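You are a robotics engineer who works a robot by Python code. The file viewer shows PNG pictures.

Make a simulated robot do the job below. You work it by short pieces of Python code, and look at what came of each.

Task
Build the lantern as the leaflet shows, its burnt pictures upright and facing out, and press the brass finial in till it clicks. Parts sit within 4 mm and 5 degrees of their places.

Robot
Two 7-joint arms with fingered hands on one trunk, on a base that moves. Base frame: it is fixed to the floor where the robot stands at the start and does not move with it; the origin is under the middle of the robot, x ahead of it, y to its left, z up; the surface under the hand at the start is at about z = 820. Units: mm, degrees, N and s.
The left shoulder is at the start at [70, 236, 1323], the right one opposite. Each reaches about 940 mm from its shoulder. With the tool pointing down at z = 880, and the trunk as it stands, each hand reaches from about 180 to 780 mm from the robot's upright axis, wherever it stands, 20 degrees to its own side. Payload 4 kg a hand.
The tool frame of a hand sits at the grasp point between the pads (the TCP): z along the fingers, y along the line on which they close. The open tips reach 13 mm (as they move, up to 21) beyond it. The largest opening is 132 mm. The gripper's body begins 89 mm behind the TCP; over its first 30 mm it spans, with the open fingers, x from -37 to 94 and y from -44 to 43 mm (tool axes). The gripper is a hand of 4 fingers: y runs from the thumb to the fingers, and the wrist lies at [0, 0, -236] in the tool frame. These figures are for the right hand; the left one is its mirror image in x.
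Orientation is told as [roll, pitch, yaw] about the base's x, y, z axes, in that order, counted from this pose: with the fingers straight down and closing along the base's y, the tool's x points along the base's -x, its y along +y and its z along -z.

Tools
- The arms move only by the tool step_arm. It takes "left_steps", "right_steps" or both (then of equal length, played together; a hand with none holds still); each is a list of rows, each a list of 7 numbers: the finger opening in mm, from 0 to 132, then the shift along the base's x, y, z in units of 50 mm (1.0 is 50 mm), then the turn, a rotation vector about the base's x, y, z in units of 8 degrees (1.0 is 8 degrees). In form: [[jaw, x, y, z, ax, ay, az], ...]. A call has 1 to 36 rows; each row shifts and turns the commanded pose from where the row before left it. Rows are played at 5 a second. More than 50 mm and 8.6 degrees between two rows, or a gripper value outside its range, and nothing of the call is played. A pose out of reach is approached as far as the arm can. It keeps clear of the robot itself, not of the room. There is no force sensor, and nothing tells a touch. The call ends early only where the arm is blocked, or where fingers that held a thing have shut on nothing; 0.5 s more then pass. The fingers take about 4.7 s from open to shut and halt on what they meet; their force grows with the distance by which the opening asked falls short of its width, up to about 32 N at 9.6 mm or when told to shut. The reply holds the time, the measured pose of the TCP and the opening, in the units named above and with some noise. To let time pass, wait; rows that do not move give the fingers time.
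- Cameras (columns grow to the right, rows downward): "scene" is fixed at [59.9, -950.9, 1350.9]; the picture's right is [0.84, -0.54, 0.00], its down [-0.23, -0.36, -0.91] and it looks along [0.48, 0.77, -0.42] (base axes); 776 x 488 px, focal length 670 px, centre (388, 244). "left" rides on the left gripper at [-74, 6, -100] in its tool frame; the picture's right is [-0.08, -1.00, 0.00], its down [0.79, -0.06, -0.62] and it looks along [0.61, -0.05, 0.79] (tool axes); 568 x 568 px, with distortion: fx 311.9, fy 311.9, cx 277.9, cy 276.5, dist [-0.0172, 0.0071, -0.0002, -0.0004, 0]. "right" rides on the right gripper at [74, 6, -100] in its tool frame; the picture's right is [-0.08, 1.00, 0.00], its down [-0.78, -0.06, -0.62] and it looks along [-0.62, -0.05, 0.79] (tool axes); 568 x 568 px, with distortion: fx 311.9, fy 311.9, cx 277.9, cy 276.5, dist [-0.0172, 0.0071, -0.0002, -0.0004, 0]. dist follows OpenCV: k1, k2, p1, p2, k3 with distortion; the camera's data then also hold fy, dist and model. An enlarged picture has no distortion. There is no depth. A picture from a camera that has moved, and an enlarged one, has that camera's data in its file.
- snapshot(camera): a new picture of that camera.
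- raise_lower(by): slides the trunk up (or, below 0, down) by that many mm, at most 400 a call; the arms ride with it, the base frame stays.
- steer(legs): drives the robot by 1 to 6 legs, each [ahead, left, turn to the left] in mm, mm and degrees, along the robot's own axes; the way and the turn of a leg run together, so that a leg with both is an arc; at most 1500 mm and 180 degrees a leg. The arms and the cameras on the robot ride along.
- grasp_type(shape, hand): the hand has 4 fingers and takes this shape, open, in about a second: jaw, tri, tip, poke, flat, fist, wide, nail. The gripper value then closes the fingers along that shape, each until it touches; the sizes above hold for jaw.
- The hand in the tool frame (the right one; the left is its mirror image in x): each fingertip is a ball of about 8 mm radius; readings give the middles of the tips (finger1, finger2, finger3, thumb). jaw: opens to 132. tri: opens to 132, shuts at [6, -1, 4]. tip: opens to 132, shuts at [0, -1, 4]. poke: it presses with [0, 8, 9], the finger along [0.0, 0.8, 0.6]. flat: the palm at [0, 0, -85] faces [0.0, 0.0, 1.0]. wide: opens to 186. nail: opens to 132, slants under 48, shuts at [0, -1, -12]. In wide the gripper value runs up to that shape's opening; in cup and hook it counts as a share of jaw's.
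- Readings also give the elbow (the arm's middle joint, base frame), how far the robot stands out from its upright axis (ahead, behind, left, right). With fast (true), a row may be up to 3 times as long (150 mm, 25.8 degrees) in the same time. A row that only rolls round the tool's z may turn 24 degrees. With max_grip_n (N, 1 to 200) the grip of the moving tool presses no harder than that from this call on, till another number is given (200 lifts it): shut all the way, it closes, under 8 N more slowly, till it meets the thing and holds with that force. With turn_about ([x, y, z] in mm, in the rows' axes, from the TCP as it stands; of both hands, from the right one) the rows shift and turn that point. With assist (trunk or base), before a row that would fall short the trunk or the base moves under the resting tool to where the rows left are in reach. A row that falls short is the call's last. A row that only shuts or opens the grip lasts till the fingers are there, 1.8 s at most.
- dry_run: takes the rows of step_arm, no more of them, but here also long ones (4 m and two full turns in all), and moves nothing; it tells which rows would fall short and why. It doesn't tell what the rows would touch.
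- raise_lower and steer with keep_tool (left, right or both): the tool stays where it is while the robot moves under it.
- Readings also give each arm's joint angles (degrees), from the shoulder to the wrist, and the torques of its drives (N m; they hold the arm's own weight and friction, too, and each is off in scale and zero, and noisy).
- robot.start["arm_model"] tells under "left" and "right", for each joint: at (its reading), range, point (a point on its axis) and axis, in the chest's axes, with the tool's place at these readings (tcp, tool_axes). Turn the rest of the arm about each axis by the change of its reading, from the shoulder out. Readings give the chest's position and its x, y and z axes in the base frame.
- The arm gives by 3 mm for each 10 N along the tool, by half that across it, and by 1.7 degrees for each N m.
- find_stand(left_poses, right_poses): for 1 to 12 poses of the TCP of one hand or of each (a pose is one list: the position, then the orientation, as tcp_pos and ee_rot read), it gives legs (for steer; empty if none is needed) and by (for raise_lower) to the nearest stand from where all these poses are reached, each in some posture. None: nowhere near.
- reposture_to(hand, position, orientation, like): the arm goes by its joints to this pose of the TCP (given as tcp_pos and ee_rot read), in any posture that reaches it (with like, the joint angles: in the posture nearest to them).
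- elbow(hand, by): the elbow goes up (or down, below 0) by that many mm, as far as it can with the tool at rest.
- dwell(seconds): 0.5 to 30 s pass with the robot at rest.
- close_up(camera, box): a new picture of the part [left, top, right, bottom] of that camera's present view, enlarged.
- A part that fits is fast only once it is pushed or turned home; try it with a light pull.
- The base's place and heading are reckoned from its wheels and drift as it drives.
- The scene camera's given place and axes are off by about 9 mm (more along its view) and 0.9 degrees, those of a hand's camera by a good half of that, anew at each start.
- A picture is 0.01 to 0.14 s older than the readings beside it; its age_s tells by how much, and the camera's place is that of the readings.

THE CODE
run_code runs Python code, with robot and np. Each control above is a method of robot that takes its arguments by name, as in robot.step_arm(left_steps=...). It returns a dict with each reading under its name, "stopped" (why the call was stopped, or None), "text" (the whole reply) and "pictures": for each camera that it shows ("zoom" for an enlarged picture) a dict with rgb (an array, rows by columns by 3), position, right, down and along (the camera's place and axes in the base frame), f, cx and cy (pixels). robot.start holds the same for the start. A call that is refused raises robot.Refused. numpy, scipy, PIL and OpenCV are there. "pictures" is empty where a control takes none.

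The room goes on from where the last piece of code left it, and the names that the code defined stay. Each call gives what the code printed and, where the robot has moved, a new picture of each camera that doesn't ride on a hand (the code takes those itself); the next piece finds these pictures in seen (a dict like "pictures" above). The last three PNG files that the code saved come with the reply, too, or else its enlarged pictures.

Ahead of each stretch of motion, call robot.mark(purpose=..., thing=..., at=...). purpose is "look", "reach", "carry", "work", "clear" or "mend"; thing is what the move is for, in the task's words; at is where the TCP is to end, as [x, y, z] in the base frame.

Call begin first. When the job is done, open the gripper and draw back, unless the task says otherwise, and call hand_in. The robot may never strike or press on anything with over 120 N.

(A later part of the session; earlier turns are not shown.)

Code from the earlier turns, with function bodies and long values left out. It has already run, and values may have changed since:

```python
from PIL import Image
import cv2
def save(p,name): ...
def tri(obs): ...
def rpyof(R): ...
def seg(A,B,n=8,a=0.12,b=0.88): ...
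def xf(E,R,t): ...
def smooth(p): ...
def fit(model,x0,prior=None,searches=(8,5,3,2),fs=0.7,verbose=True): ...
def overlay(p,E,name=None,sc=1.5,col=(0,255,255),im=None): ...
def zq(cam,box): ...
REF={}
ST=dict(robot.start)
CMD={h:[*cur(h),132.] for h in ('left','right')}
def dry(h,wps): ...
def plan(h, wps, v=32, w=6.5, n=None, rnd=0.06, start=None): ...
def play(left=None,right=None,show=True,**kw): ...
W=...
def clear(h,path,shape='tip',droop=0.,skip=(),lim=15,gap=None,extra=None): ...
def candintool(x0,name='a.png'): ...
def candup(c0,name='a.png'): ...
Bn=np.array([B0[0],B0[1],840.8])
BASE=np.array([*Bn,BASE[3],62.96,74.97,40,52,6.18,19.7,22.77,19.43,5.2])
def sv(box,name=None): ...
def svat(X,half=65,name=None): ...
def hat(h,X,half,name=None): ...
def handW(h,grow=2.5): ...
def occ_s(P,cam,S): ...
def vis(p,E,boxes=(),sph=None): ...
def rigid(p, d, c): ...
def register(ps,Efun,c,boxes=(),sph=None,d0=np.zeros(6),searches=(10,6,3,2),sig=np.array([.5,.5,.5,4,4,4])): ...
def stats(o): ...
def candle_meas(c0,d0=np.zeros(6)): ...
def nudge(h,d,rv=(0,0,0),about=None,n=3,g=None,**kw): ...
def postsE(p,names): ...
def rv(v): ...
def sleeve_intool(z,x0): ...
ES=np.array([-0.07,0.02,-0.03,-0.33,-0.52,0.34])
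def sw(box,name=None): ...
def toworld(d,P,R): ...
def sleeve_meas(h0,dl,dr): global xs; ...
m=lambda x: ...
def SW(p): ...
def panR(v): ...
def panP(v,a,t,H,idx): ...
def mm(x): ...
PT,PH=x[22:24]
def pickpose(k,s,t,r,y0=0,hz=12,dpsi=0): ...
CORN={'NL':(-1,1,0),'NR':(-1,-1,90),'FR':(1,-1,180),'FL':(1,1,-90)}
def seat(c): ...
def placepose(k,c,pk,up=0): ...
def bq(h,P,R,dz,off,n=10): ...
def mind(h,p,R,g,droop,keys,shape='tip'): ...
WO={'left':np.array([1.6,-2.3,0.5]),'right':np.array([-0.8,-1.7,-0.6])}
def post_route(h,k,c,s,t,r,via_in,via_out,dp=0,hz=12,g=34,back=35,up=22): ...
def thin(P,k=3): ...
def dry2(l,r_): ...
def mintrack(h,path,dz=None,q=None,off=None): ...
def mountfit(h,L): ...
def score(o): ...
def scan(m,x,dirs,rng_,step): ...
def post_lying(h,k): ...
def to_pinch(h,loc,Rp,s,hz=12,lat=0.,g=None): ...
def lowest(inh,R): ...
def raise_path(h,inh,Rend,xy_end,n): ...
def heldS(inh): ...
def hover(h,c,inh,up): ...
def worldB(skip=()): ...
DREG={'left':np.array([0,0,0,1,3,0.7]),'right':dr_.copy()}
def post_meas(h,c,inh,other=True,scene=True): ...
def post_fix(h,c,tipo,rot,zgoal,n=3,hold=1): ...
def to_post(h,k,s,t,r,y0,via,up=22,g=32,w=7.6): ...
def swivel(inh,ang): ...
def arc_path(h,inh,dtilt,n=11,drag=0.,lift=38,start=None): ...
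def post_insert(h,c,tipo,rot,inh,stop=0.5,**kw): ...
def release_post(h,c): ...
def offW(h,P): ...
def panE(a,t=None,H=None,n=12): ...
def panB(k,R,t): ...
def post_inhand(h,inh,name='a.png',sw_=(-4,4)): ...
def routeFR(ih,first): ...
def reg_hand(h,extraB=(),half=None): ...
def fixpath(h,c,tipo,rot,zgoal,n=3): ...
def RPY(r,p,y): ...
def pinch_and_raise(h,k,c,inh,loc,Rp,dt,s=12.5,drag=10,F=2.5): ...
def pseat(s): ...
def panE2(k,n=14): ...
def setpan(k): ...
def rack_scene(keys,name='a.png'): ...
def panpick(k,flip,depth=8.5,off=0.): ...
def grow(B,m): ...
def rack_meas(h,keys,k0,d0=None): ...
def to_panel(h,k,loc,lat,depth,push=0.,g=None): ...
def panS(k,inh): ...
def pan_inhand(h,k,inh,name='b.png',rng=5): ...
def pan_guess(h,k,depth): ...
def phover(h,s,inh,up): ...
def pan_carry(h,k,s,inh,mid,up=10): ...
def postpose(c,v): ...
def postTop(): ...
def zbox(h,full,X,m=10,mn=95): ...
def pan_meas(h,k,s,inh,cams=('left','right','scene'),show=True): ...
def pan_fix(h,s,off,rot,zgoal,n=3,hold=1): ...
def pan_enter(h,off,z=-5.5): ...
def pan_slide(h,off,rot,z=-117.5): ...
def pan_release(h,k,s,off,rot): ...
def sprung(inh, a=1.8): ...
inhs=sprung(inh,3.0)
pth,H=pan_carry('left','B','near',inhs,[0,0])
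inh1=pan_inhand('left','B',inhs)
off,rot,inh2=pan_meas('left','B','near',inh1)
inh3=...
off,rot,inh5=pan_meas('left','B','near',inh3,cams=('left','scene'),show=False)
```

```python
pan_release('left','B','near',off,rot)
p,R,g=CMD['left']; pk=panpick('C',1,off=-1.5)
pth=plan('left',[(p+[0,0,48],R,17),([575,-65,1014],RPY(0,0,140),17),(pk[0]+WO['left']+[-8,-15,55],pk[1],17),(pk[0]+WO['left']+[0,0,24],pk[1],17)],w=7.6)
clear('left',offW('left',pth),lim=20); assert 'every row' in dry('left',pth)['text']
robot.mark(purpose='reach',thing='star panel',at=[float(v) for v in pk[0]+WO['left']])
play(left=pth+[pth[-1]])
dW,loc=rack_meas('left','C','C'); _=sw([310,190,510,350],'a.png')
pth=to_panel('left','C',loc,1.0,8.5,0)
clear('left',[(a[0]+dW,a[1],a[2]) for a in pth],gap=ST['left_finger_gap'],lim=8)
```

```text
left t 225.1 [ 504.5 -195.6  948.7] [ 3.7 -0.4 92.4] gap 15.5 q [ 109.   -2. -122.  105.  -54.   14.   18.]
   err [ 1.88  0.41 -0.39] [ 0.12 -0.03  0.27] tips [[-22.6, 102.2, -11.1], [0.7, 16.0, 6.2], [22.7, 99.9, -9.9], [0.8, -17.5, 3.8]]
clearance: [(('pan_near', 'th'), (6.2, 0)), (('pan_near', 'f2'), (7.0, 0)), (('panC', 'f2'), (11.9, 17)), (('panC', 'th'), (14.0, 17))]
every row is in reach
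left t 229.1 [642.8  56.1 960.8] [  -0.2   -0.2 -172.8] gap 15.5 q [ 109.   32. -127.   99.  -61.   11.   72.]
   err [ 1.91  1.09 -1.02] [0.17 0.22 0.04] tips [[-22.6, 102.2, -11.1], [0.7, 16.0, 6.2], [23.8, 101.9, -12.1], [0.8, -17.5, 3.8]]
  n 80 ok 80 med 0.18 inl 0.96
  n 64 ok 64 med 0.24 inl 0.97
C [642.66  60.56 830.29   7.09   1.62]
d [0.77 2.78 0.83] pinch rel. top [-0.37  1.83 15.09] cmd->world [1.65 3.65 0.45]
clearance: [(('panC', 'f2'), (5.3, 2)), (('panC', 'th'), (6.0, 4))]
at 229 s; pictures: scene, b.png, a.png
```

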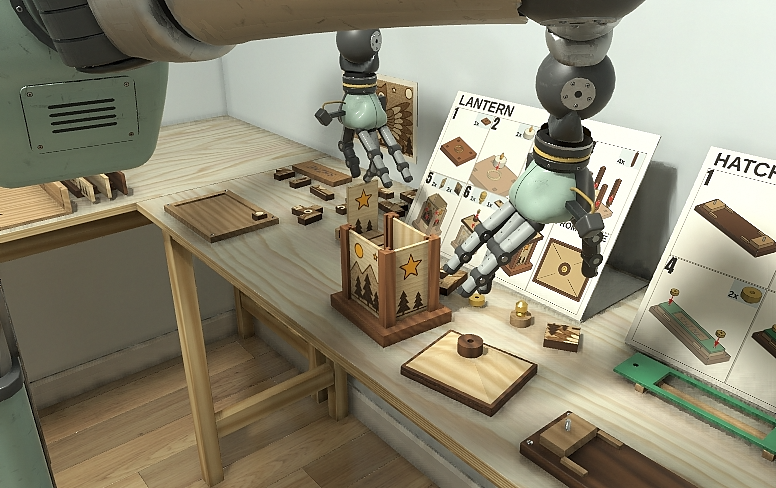

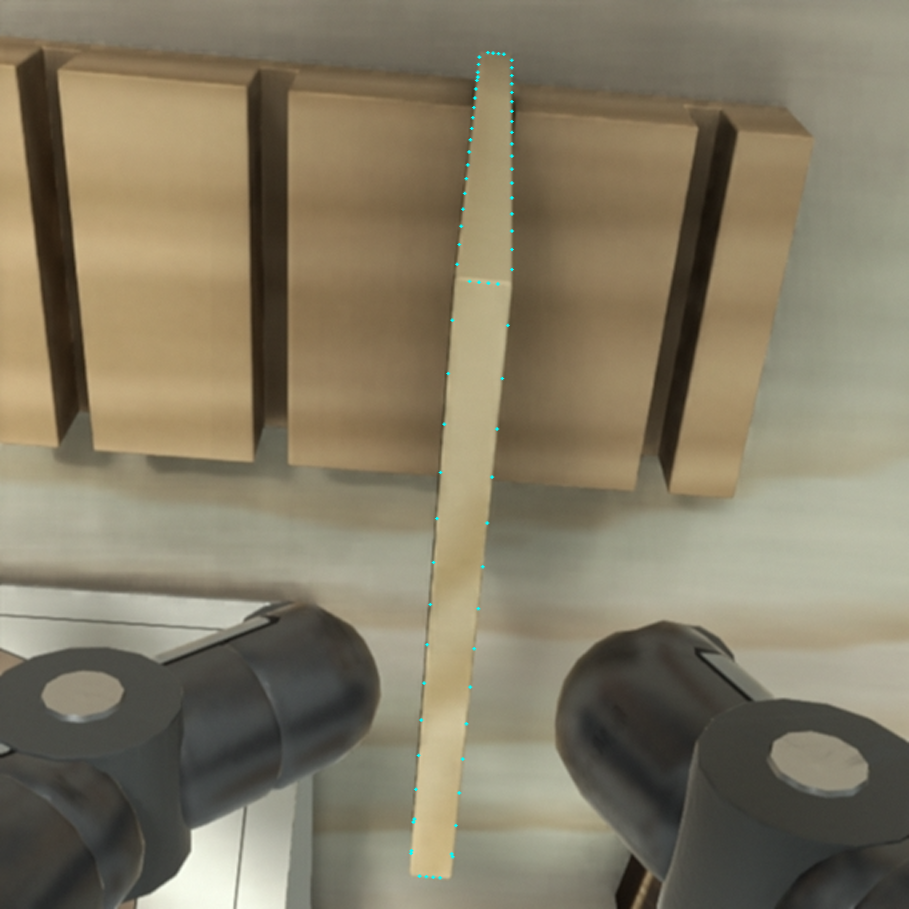

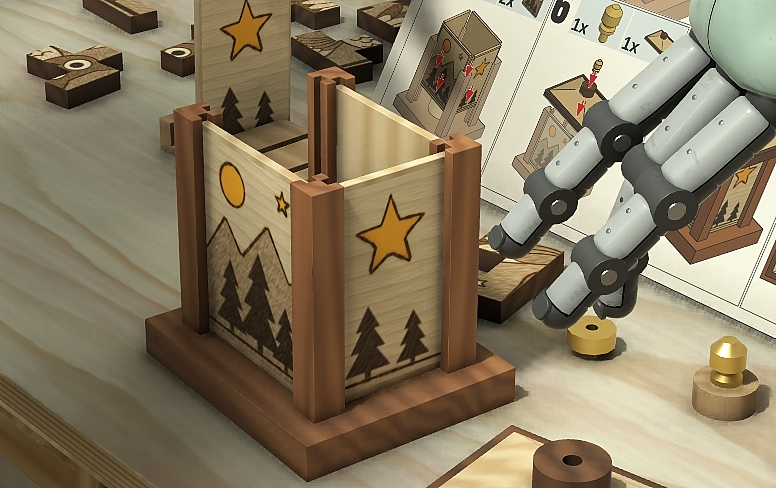

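```python
play(left=pth+[(pth[-1][0],pth[-1][1],0)],max_grip_n=5)
inh=pan_inhand('left','C',pan_guess('left','C',8.5)); t=np.array(ST['left_fingertips']); assert t[1,1]-t[3,1]<22
inhs=sprung(inh,3.3)
pth,H=pan_carry('left','C','left',inhs,[0,0]); print(H[0],rpyof(H[1]),len(pth))
clear('left',offW('left',pth[4:]),gap=3,droop=.7,skip=('panC',),extra=panS('C',inhs),lim=25); mintrack('left',pth); r=dry('left',pth+[(H[0]-[0,0,130],H[1],0)])
assert 'every row' in r['text']
del W['panC']
robot.mark(purpose='carry',thing='star panel into the left grooves',at=[float(v) for v in H[0]-[0,0,130]])
play(left=pth+[pth[-1]])
inh1=pan_inhand('left','C',inhs)
off,rot,inh2=pan_meas('left','C','left',inh1)
```

```text
left t 231.9 [643.8  55.7 938.5] [  -0.1   -0.1 -172.9] gap 0.0 q [ 106.   31. -128.   97.  -60.   10.   72.]
   err [2.44 1.47 0.26] [ 0.09  0.11 -0.06] tips [[-23.0, 93.7, -5.2], [-0.3, 7.3, 5.9], [23.0, 92.6, -3.5], [0.1, -11.6, 3.3]]
  n 132 ok 73 med px 0.32 inl 0.81
  n 132 ok 85 med px 0.37 inl 0.76
  sd [0.02 0.03 0.03 0.05 0.02 0.11]
in-hand change [ 1.87 -0.29  0.06 -1.23 -0.08  2.47]
[ 539.35 -141.13 1075.96] [ 3.3  -0.29  2.26] 35
clearance: [(('postNL', 'held'), (10.0, 30)), (('postFL', 'held'), (10.0, 30)), (('pan_far', 'held'), (18.2, 30)), (('pan_near', 'held'), (18.2, 30))]
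   margins [21, 19, 19, 18, 18, 17, 16, 16, 16, 17, 17, 18, 18, 18, 19, 19, 19, 19, 20, 20, 20, 21, 21, 21, 21, 21, 22, 22, 22, 22, 22, 23, 23, 23, 23] [ 124.    6. -117.  109.  -61.   25.  -77.]
every row is in reach
left t 239.3 [ 542.5 -137.8 1075.9] [ 3.3 -0.5  2.3] gap 0.0 q [ 132.    3. -126.  112.  -49.   28.  -73.]
   err [ 3.15  3.33 -0.06] [ 0.01 -0.21  0.04] tips [[-22.9, 85.3, 1.4], [-0.3, 7.3, 5.9], [23.5, 86.1, 0.4], [0.1, -11.6, 3.3]]
  n 131 ok 69 med px 0.16 inl 0.88
  n 131 ok 79 med px 0.16 inl 0.92
  sd [0.02 0.06 0.03 0.14 0.02 0.42]
in-hand change [ 2.5   0.38 -0.05  0.08  0.07 -1.1 ]
  n 351 ok 99 med 0.43 inl 0.76
  n 399 ok 367 med 0.30 inl 0.91
  n 115 ok 86 med 0.37 inl 0.83
  n 174 ok 174 med 0.30 inl 0.95
  n 386 ok 282 med 0.29 inl 0.96
  n 461 ok 455 med 0.28 inl 0.92
   FL post [ 0.05  0.01  0.26 -0.27 -0.1 ] edge off [-2.11  3.93  6.74]
   NL post [ 0.14 -0.12  0.59 -0.11 -0.01] edge off [-1.88  3.9   6.3 ]
x [ 0.26 -0.2  -0.08  0.1  -0.45 -2.48] {'left': array([-0.07, -0.08,  0.05,  2.23,  2.58,  0.92]), 'right': array([-0.09, -0.17, -0.26,  1.9 ,  1.85, -0.31]), 'scene': array([ 0.02, -0.  ,  0.  , -0.08,  0.15, -0.37])} 
BOTTOM off (world) [ 2.15 -3.84  6.52] rot [-2.58 -0.46 -0.03]
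at 239 s; pictures: scene, b.png, a.png
```

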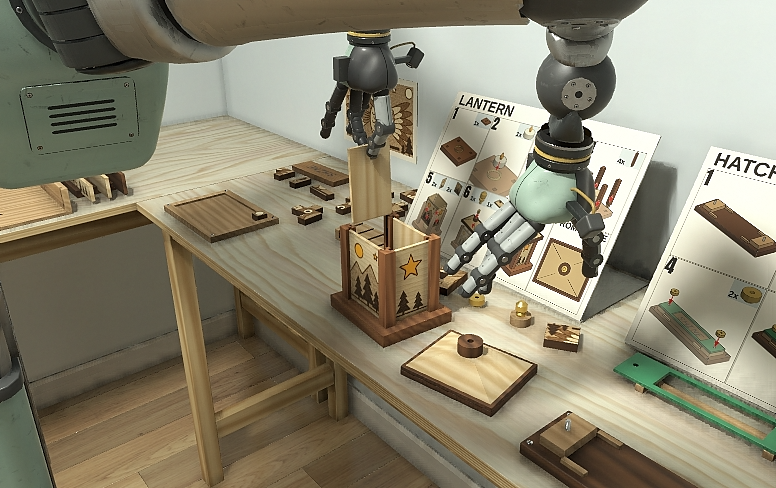

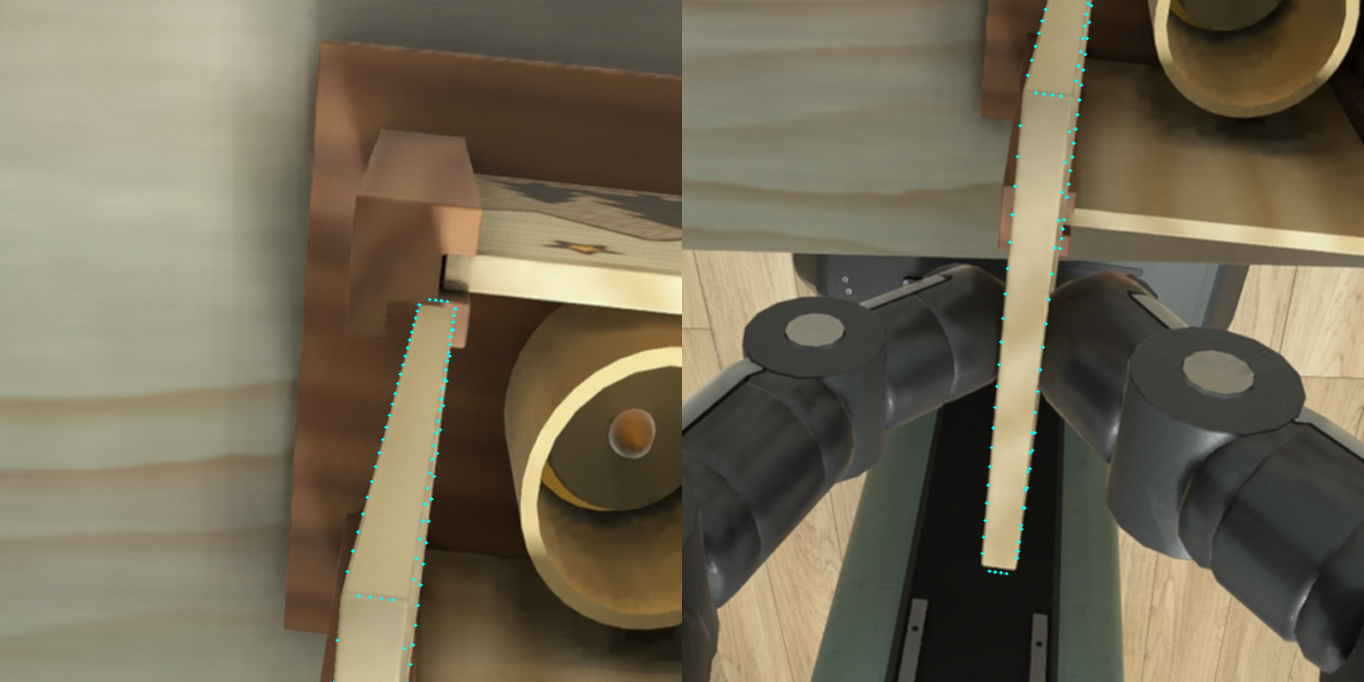

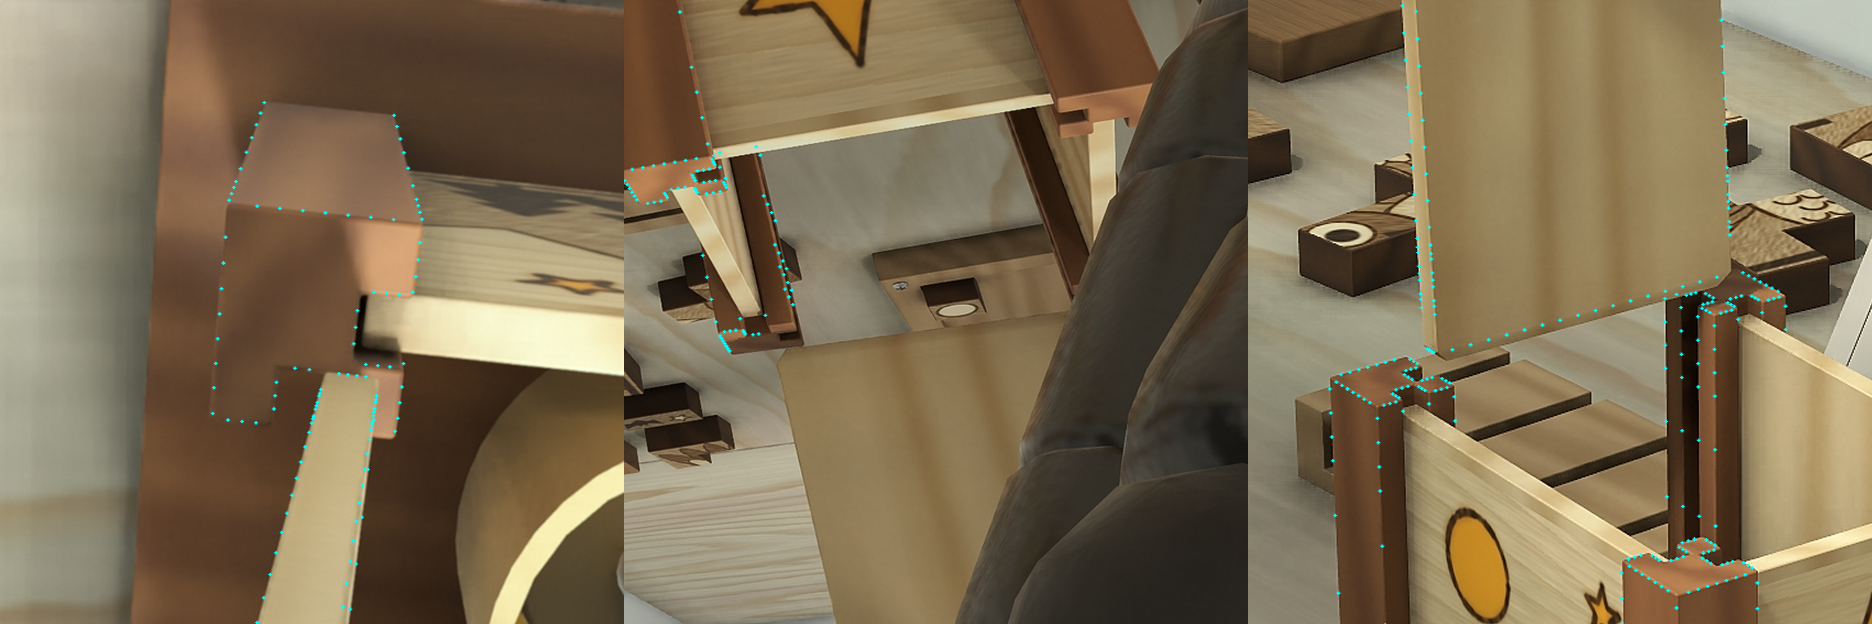

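```python
pan_fix('left','left',off,rot,2.4,n=4)
off,rot,inh3=pan_meas('left','C','left',inh2,cams=('left','scene'),show=False)
if abs(off[1])+abs(np.radians(rot[2]))*35<0.75 and abs(off[0])<1.2:
    pan_enter('left',off); off,rot,inh3=pan_meas('left','C','left',inh3,cams=('left','scene'),show=False)
```

```text
left t 240.5 [ 540.5 -140.6 1072.1] [5.8 0.1 2.2] gap 0.0 q [ 132.    0. -126.  110.  -50.   30.  -73.]
   err [2.44 1.57 0.38] [-0.1   0.04 -0.09] tips [[-22.9, 85.3, 1.4], [-0.3, 7.3, 5.9], [23.5, 86.1, 0.4], [0.1, -11.6, 3.3]]
   FL post [-0.    0.03 -0.02 -0.29 -0.25] edge off [1.16 1.63 2.77]
   NL post [ 0.03 -0.28  0.09 -0.12 -0.06] edge off [1.01 1.73 2.91]
x [ 0.43  0.08 -0.01  0.39 -0.3   0.46] {} 
BOTTOM off (world) [-1.02 -1.72  2.84] rot [-0.48  0.11  0.08]
at 240 s; pictures: scene, a.png
```

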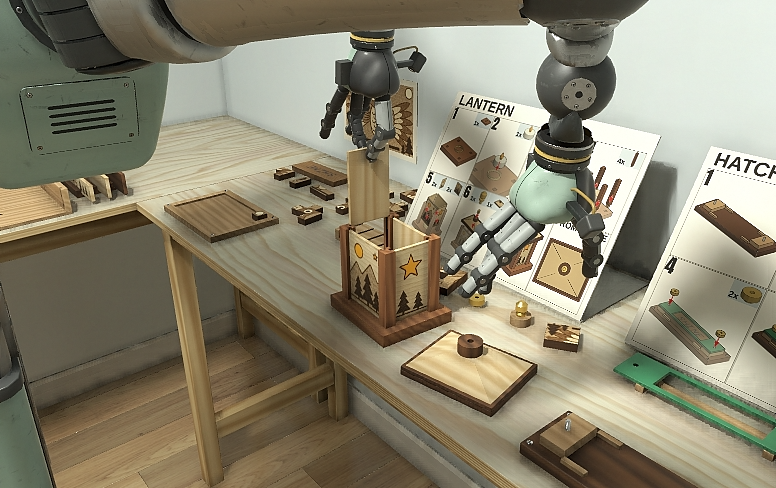

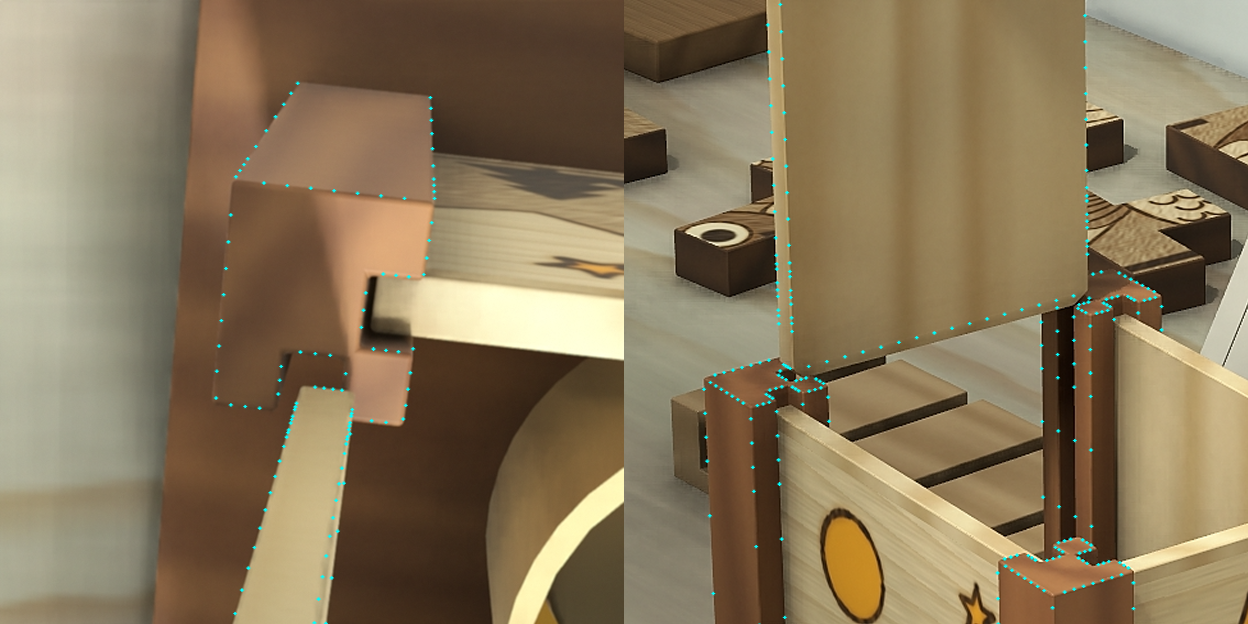

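```python
pan_fix('left','left',off*[0.7,0.85,1],rot*0,2.0,n=2)
off,rot,inh3=pan_meas('left','C','left',inh3,cams=('left','scene'),show=False)
if abs(off[1])+abs(np.radians(rot[2]))*35<0.75 and abs(off[0])<1.2:
    pan_enter('left',off); off,rot,inh3=pan_meas('left','C','left',inh3,cams=('left','scene'),show=False)
```

```text
left t 241.1 [ 540.1 -140.1 1071.6] [5.8 0.2 2.2] gap 0.0 q [ 132.    0. -126.  110.  -50.   30.  -73.]
   err [1.33 0.61 0.72] [-0.1   0.14 -0.09] tips [[-23.2, 88.2, -0.8], [-0.3, 7.3, 5.9], [23.5, 86.1, 0.4], [0.1, -11.6, 3.3]]
   FL post [ 0.13  0.21  0.23 -0.1  -0.23] edge off [1.11 1.59 0.84]
   NL post [0.11 0.   0.35 0.01 0.02] edge off [1.14 1.87 0.83]
x [ 0.39  0.19 -0.03 -0.23  0.3  -1.77] {} 
BOTTOM off (world) [-1.06 -1.78  0.84] rot [-0.91 -0.05  0.23]
at 241 s; pictures: scene, a.png
```

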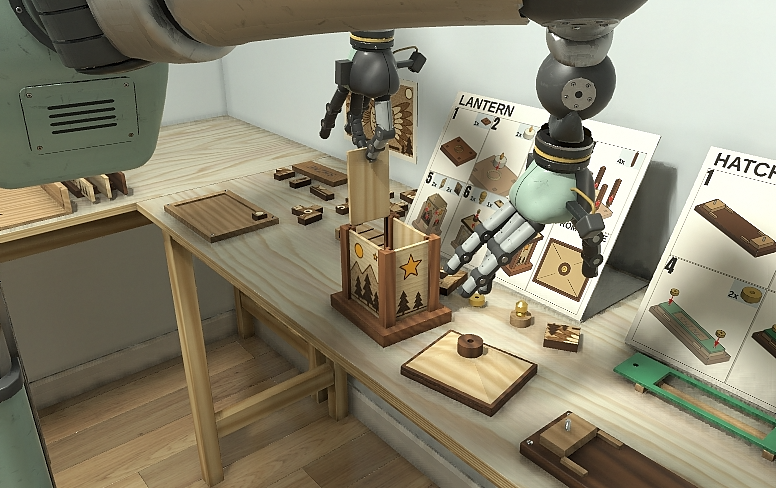

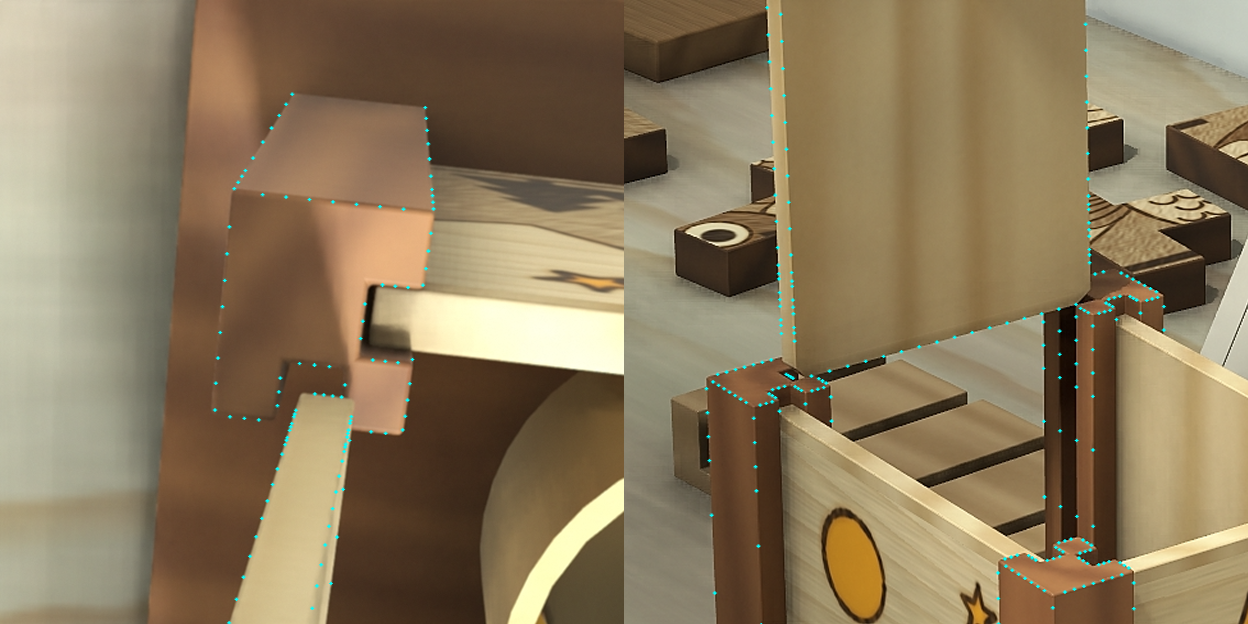

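```python
a=svat(seat('NL')[1]+[5,0,122],22); b=svat(seat('FL')[1]+[-5,0,122],22)
Image.fromarray(np.hstack([a['rgb'],b['rgb']])).save('b.png')
c=hat('right',seat('FL')[1]+[-10,0,122],30,'c.png')
off,rot,inh3=pan_meas('left','C','left',inh3,cams=('left','scene'),show=False)
```

```text
FL post [ 0.13  0.21  0.17 -0.1  -0.23] edge off [1.12 1.6  0.83]
   NL post [ 0.11 -0.    0.4   0.01  0.03] edge off [1.15 1.89 0.83]
x [-0.01 -0.01  0.01  0.01  0.02 -0.  ] {} 
BOTTOM off (world) [-1.06 -1.79  0.83] rot [-0.9  -0.05  0.24]
at 241 s; pictures: b.png, c.png, a.png
```

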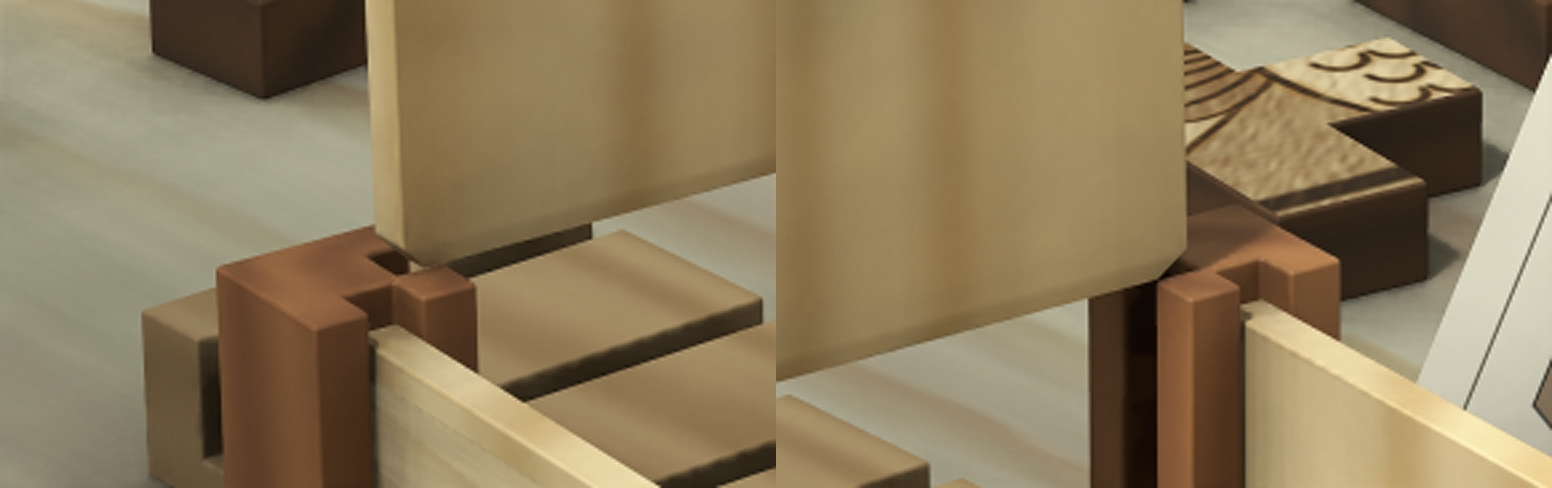

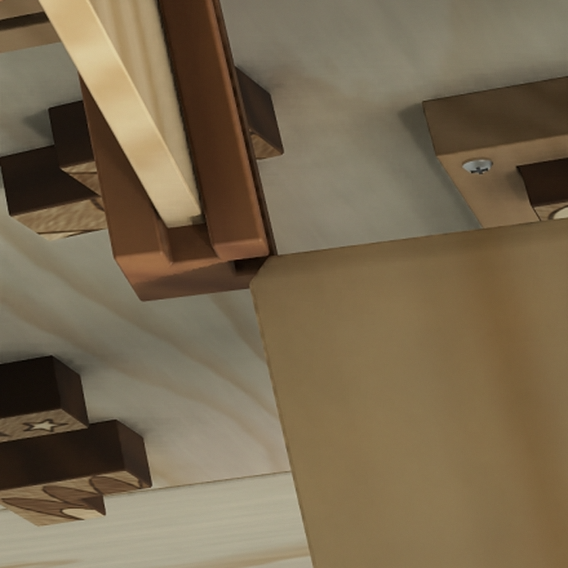

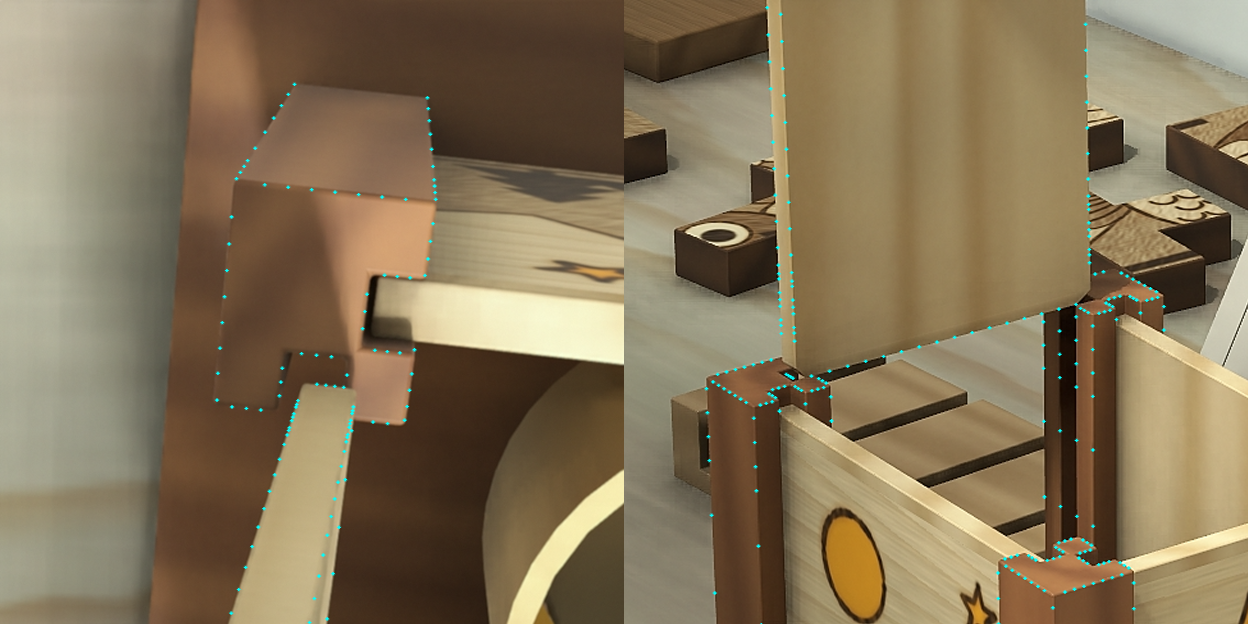

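```python
p,R,g=CMD['left']
play(left=[(p+[0.5,1.0,0.4],R,g),(p+[0.9,1.9,0.4],R,g),(p+[0.9,1.9,0.4],R,g)])
off,rot,inh3=pan_meas('left','C','left',inh3,cams=('left','scene'),show=False)
if abs(off[1])+abs(np.radians(rot[2]))*35<1.05 and abs(off[0])<1.5:
    pan_enter('left',off); off,rot,inh3=pan_meas('left','C','left',inh3,cams=('left','scene'),show=False)
```

```text
left t 241.8 [ 542.5 -138.2 1071.7] [5.8 0.2 2.2] gap 0.0 q [ 132.    1. -126.  110.  -50.   30.  -73.]
   err [2.83 0.61 0.42] [-0.1   0.14 -0.09] tips [[-23.2, 88.2, -0.8], [-0.3, 7.3, 5.9], [23.5, 86.1, 0.4], [0.1, -11.6, 3.3]]
   FL post [ 0.11  0.76  0.37 -0.09 -0.22] edge off [1.02 1.57 0.87]
   NL post [0.1  0.51 0.46 0.11 0.12] edge off [1.06 1.88 0.8 ]
x [ 0.99  0.1  -0.05  0.83  0.26 -0.14] {} 
BOTTOM off (world) [-0.97 -1.76  0.84] rot [-1.91 -0.21  0.25]
at 242 s; pictures: scene, a.png
```

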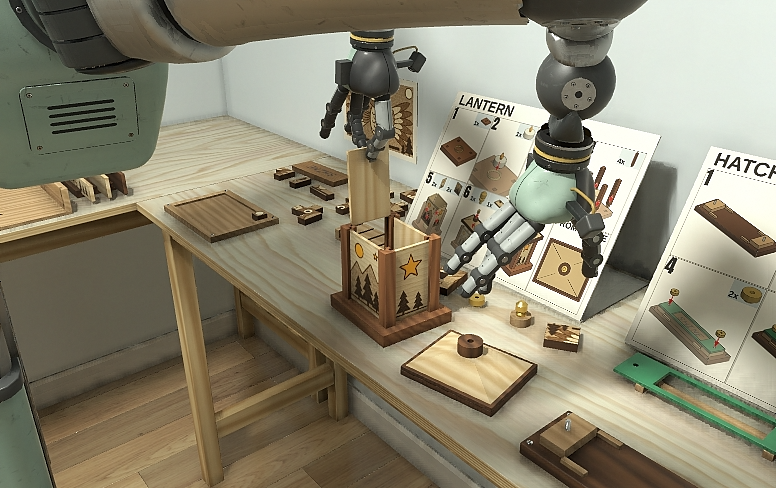

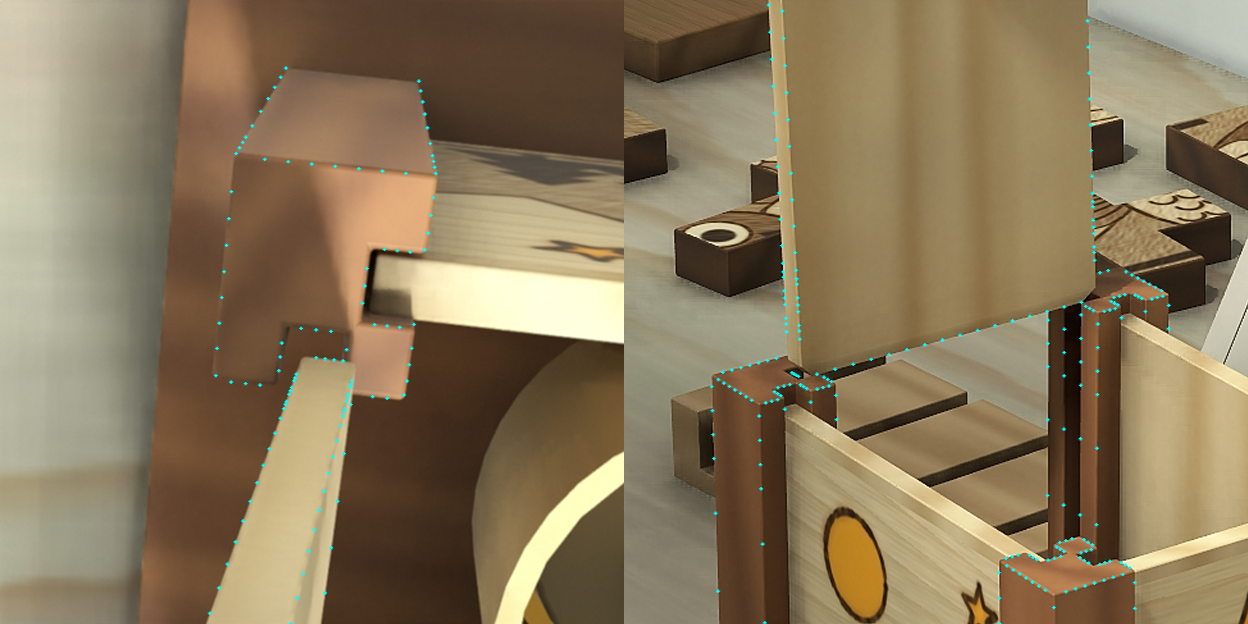

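```python
p,R,g=CMD['left']
play(left=[(p+[-0.3,-0.5,1.6],R,g),(p+[-0.5,-1.0,3.2],R,g),(p+[-0.5,-1.0,3.2],R,g)])
off,rot,inh3=pan_meas('left','C','left',inh3,cams=('left','scene'),show=False)
```

```text
left t 242.5 [ 543.  -138.1 1074.1] [5.8 0.1 2.2] gap 0.0 q [ 132.    1. -126.  110.  -50.   30.  -73.]
   err [ 3.83  1.71 -0.38] [-0.1   0.04 -0.09] tips [[-23.2, 88.2, -0.8], [-0.3, 7.3, 5.9], [23.5, 86.1, 0.4], [0.1, -11.6, 3.3]]
   FL post [ 0.11  0.03  0.25 -0.29 -0.17] edge off [-0.17 -0.14  3.34]
   NL post [ 0.15 -0.1   0.7  -0.02  0.08] edge off [0.17 0.08 3.55]
x [-1.25 -0.39  0.08 -0.42  0.1  -0.03] {} 
BOTTOM off (world) [-0.    0.03  3.44] rot [-0.63  0.16  0.18]
at 243 s; pictures: scene, a.png
```

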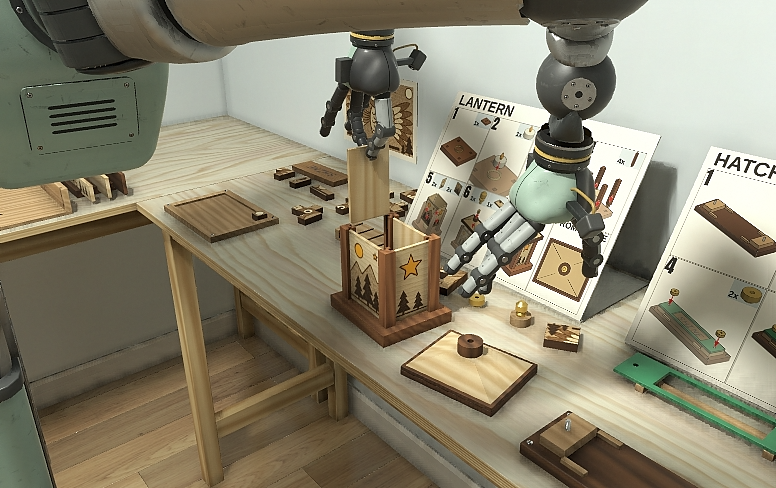

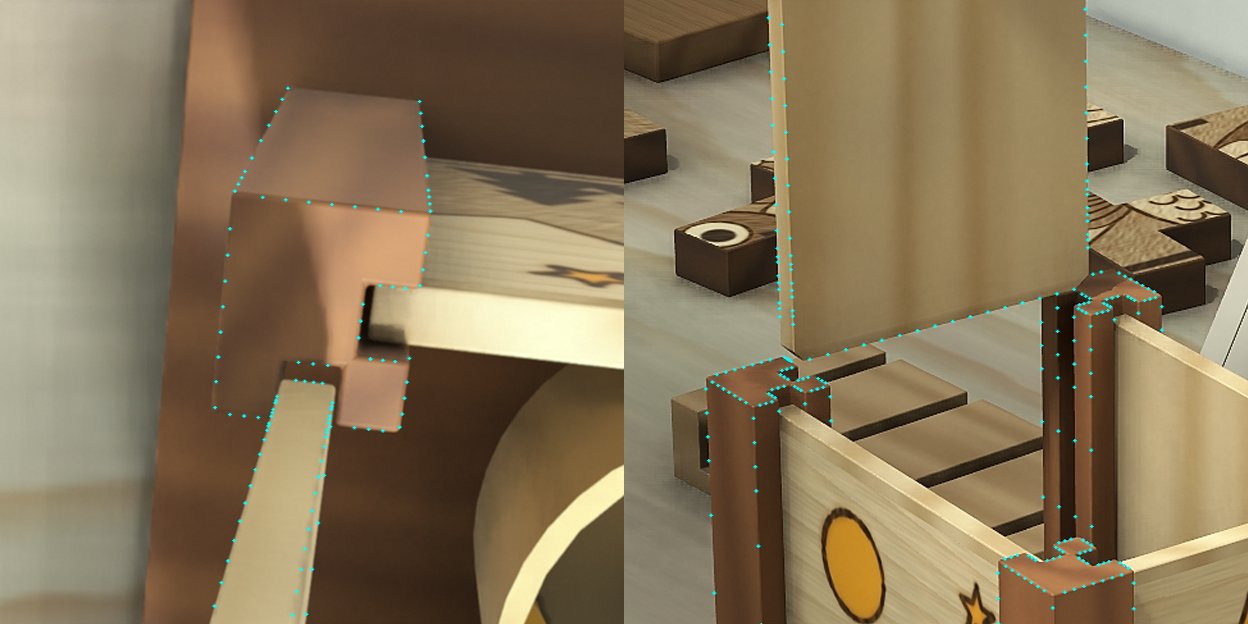

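```python
pan_enter('left',off,z=-4.5); off,rot,inh3=pan_meas('left','C','left',inh3,cams=('left','scene'),show=False)
if off[2]<-3 and abs(off[1])<1 and abs(rot[1])<1:
    pan_slide('left',off,rot,z=-118.5)
    off,rot,inh5=pan_meas('left','C','left',inh3,cams=('left','scene'),show=False)
```

```text
left t 243.7 [ 542.4 -138.8 1065.6] [5.8 0.2 2.2] gap 0.0 q [ 131.    1. -126.  110.  -50.   30.  -73.]
   err [ 3.23  1.03 -0.94] [-0.1   0.14 -0.09] tips [[-23.2, 88.2, -0.8], [-0.3, 7.3, 5.9], [23.5, 86.1, 0.4], [0.1, -11.6, 3.3]]
   FL post [ 0.08 -0.01  0.3  -0.15 -0.18] edge off [ 0.36 -0.48 -4.6 ]
   NL post [ 0.13 -0.08  0.64 -0.05  0.03] edge off [ 0.66 -0.33 -4.48]
x [ 0.11  0.16 -0.03  0.66 -0.7   0.13] {} 
BOTTOM off (world) [-0.53  0.33 -4.54] rot [-0.74  0.08  0.12]
clearance: []
left t 246.3 [ 541.1 -141.4  953.4] [5.8 0.2 2.2] gap 0.0 q [ 116.   -4. -131.  106.  -49.   16.  -74.]
   err [ 1.61 -0.22  0.82] [-0.1   0.14 -0.09] tips [[-22.9, 88.8, -0.7], [-0.3, 7.3, 5.9], [23.5, 86.1, 0.4], [0.1, -11.6, 3.3]]
   FL post [ 0.06  0.24  0.63 -0.22 -0.16] edge off [   1.43    0.34 -116.16]
   NL post [ 0.16  0.01  0.17 -0.05 -0.02] edge off [   1.48    0.44 -115.91]
x [-1.3  -0.06  0.12 -0.   -0.29  1.6 ] {} 
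BOTTOM off (world) [  -1.86    0.62 -116.03] rot [0.54 0.21 0.08]
at 246 s; pictures: scene, a.png
```

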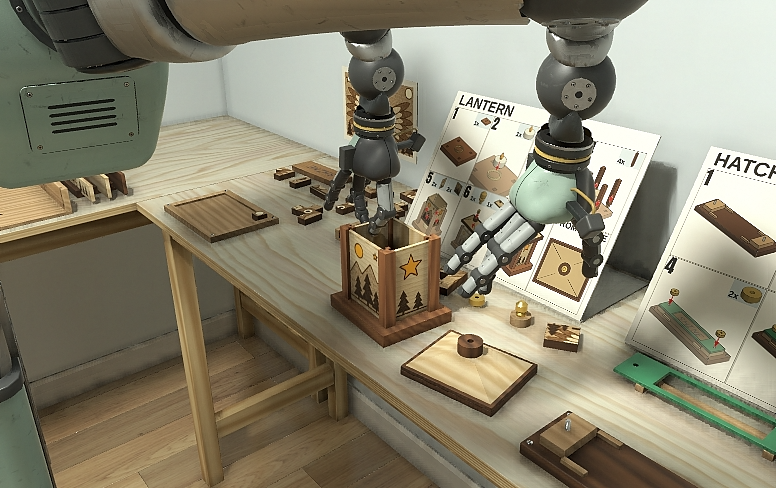

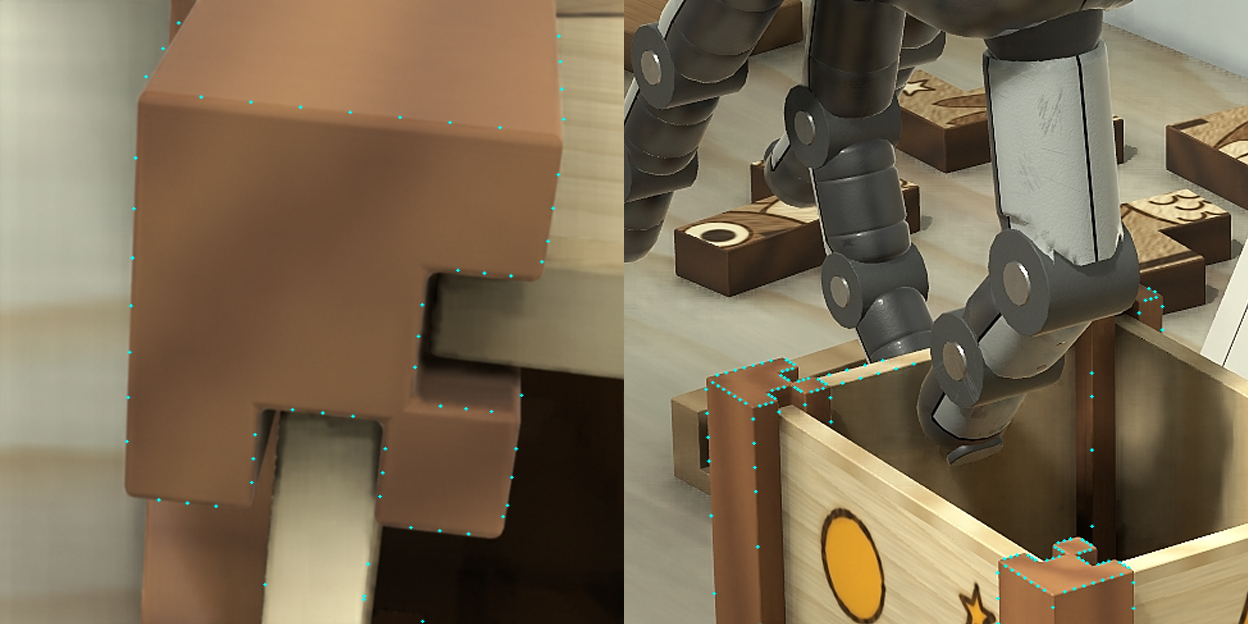

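```python
def tops_check(sides,name='a.png'):
    ps=rigid(rigid(svat(np.r_[BASE[:2],955],65),ES,Bn),DREG['scene'],Bn); smooth(ps); im=None
    for s in sides:
        Rs,ts=pseat(s); a=28 if s in('left','right') else 40; E0=np.vstack([seg((-a,sy*PT,0),(a,sy*PT,0),14) for sy in(-1,1)])
        ok=vis(ps,xf(E0,Rs,ts+[0,0,115]),grow([W['post'+c] for c in CORN],0.5)); m=lambda x:[(ps,xf(E0[ok],Rs,ts+[0,0,x[0]]))]
        x=scan(m,[115.],[[1]],4,0.1); x=fit(m,x,searches=(2,2),verbose=False); print(s,'top above base',x,end=''); stats(m(x)); im=overlay(*m(x)[0],sc=1.6,im=im)
    Image.fromarray(im).save(name)
tops_check(['far','right','near','left'])
```

```text
far top above base [116.36]  n 28 ok 28 med 0.31 inl 1.00
right top above base [115.96]  n 28 ok 28 med 0.27 inl 1.00
near top above base [116.18]  n 28 ok 28 med 0.26 inl 1.00
left top above base [116.53]  n 9 ok 9 med 0.20 inl 1.00
at 246 s; pictures: a.png
```

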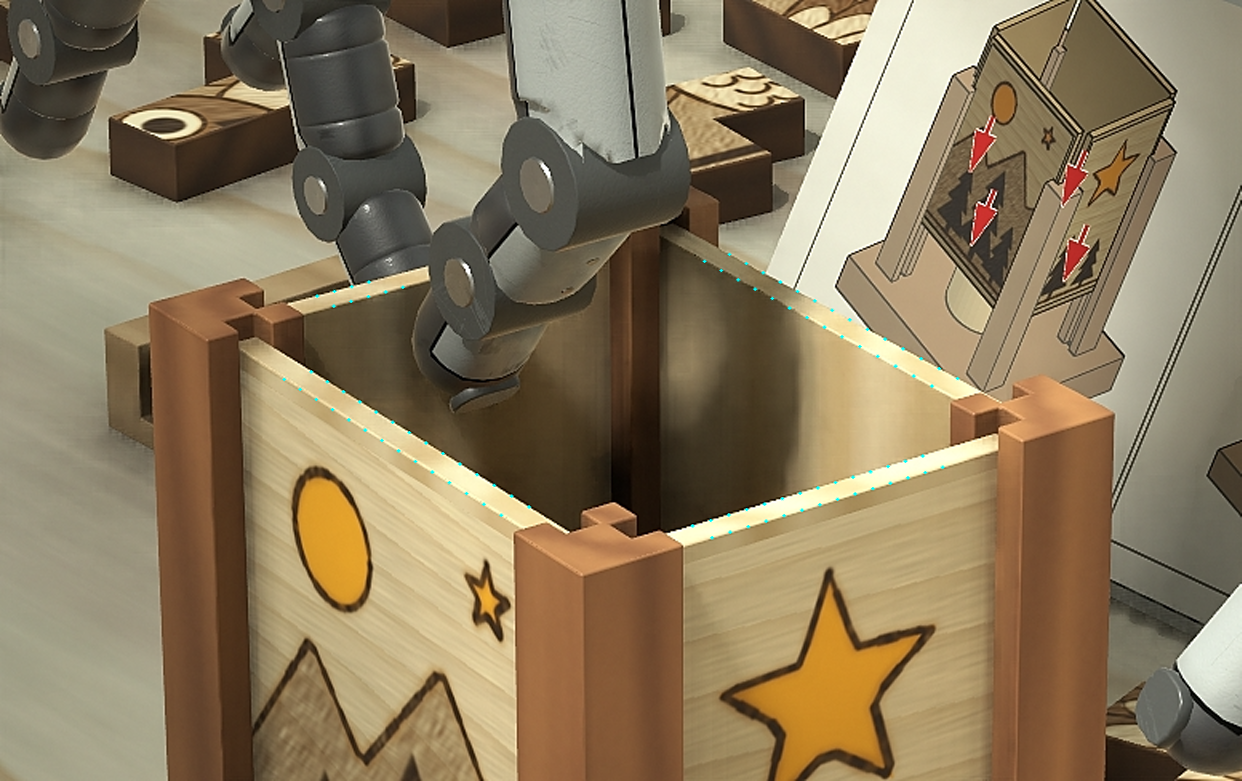

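```python
print(list(REF.keys()))
a=svat(np.array([549.5,-380,840.]),80,'a.png'); b=svat(np.array([689,-320,842.]),28)
z=zq('right',[0,0,568,568]); c=hat('right',np.array([689,-320,842.]),40)
Image.fromarray(np.hstack([z['rgb'],c['rgb'],cv2.resize(b['rgb'][:,144:632],(568,568))])).save('b.png')
```

```text
['roof', 'rack', 'rack2', 'leaf', 'hatch', 'tray', 'puz', 'rroof', 'rfin', 'rleaf', 'rhatch', 'rrack']
at 246 s; pictures: a.png, b.png
```

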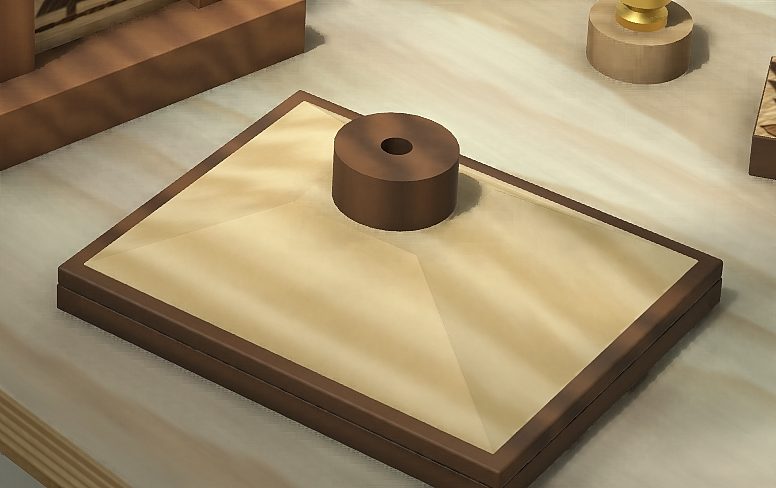

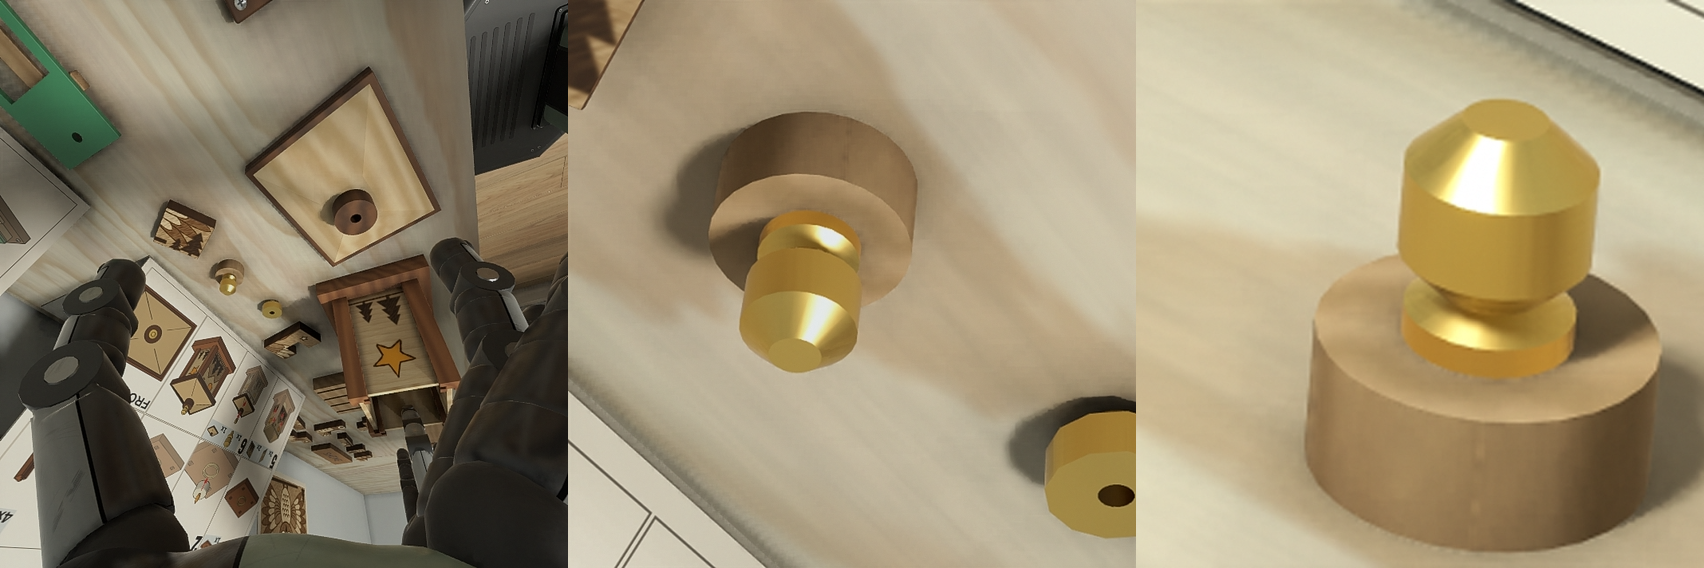

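```python
save(REF['leaf'],'c.png')
scw=lambda p:rigid(rigid(p,ES,Bn),DREG['scene']*0.5,Bn)
e,_=reg_hand('right')
sF=scw(b); rF=rigid(c,e,Bn); f=488/568
def S(u,v): return (144+(u-1136)*f,v*f)
top=tri([(sF,S(1507,120)),(rF,(795-568,356))]) if True else 0; print(top)
```

```text
right reg [-0.35 -0.04 -0.16  1.61  0.74  0.55]  n 60 ok 60 med 0.14 inl 1.00
(array([ 697.65, -320.54,  857.38]), [0.3470715080679448, 0.3470715080679863])
at 246 s; pictures: c.png
```

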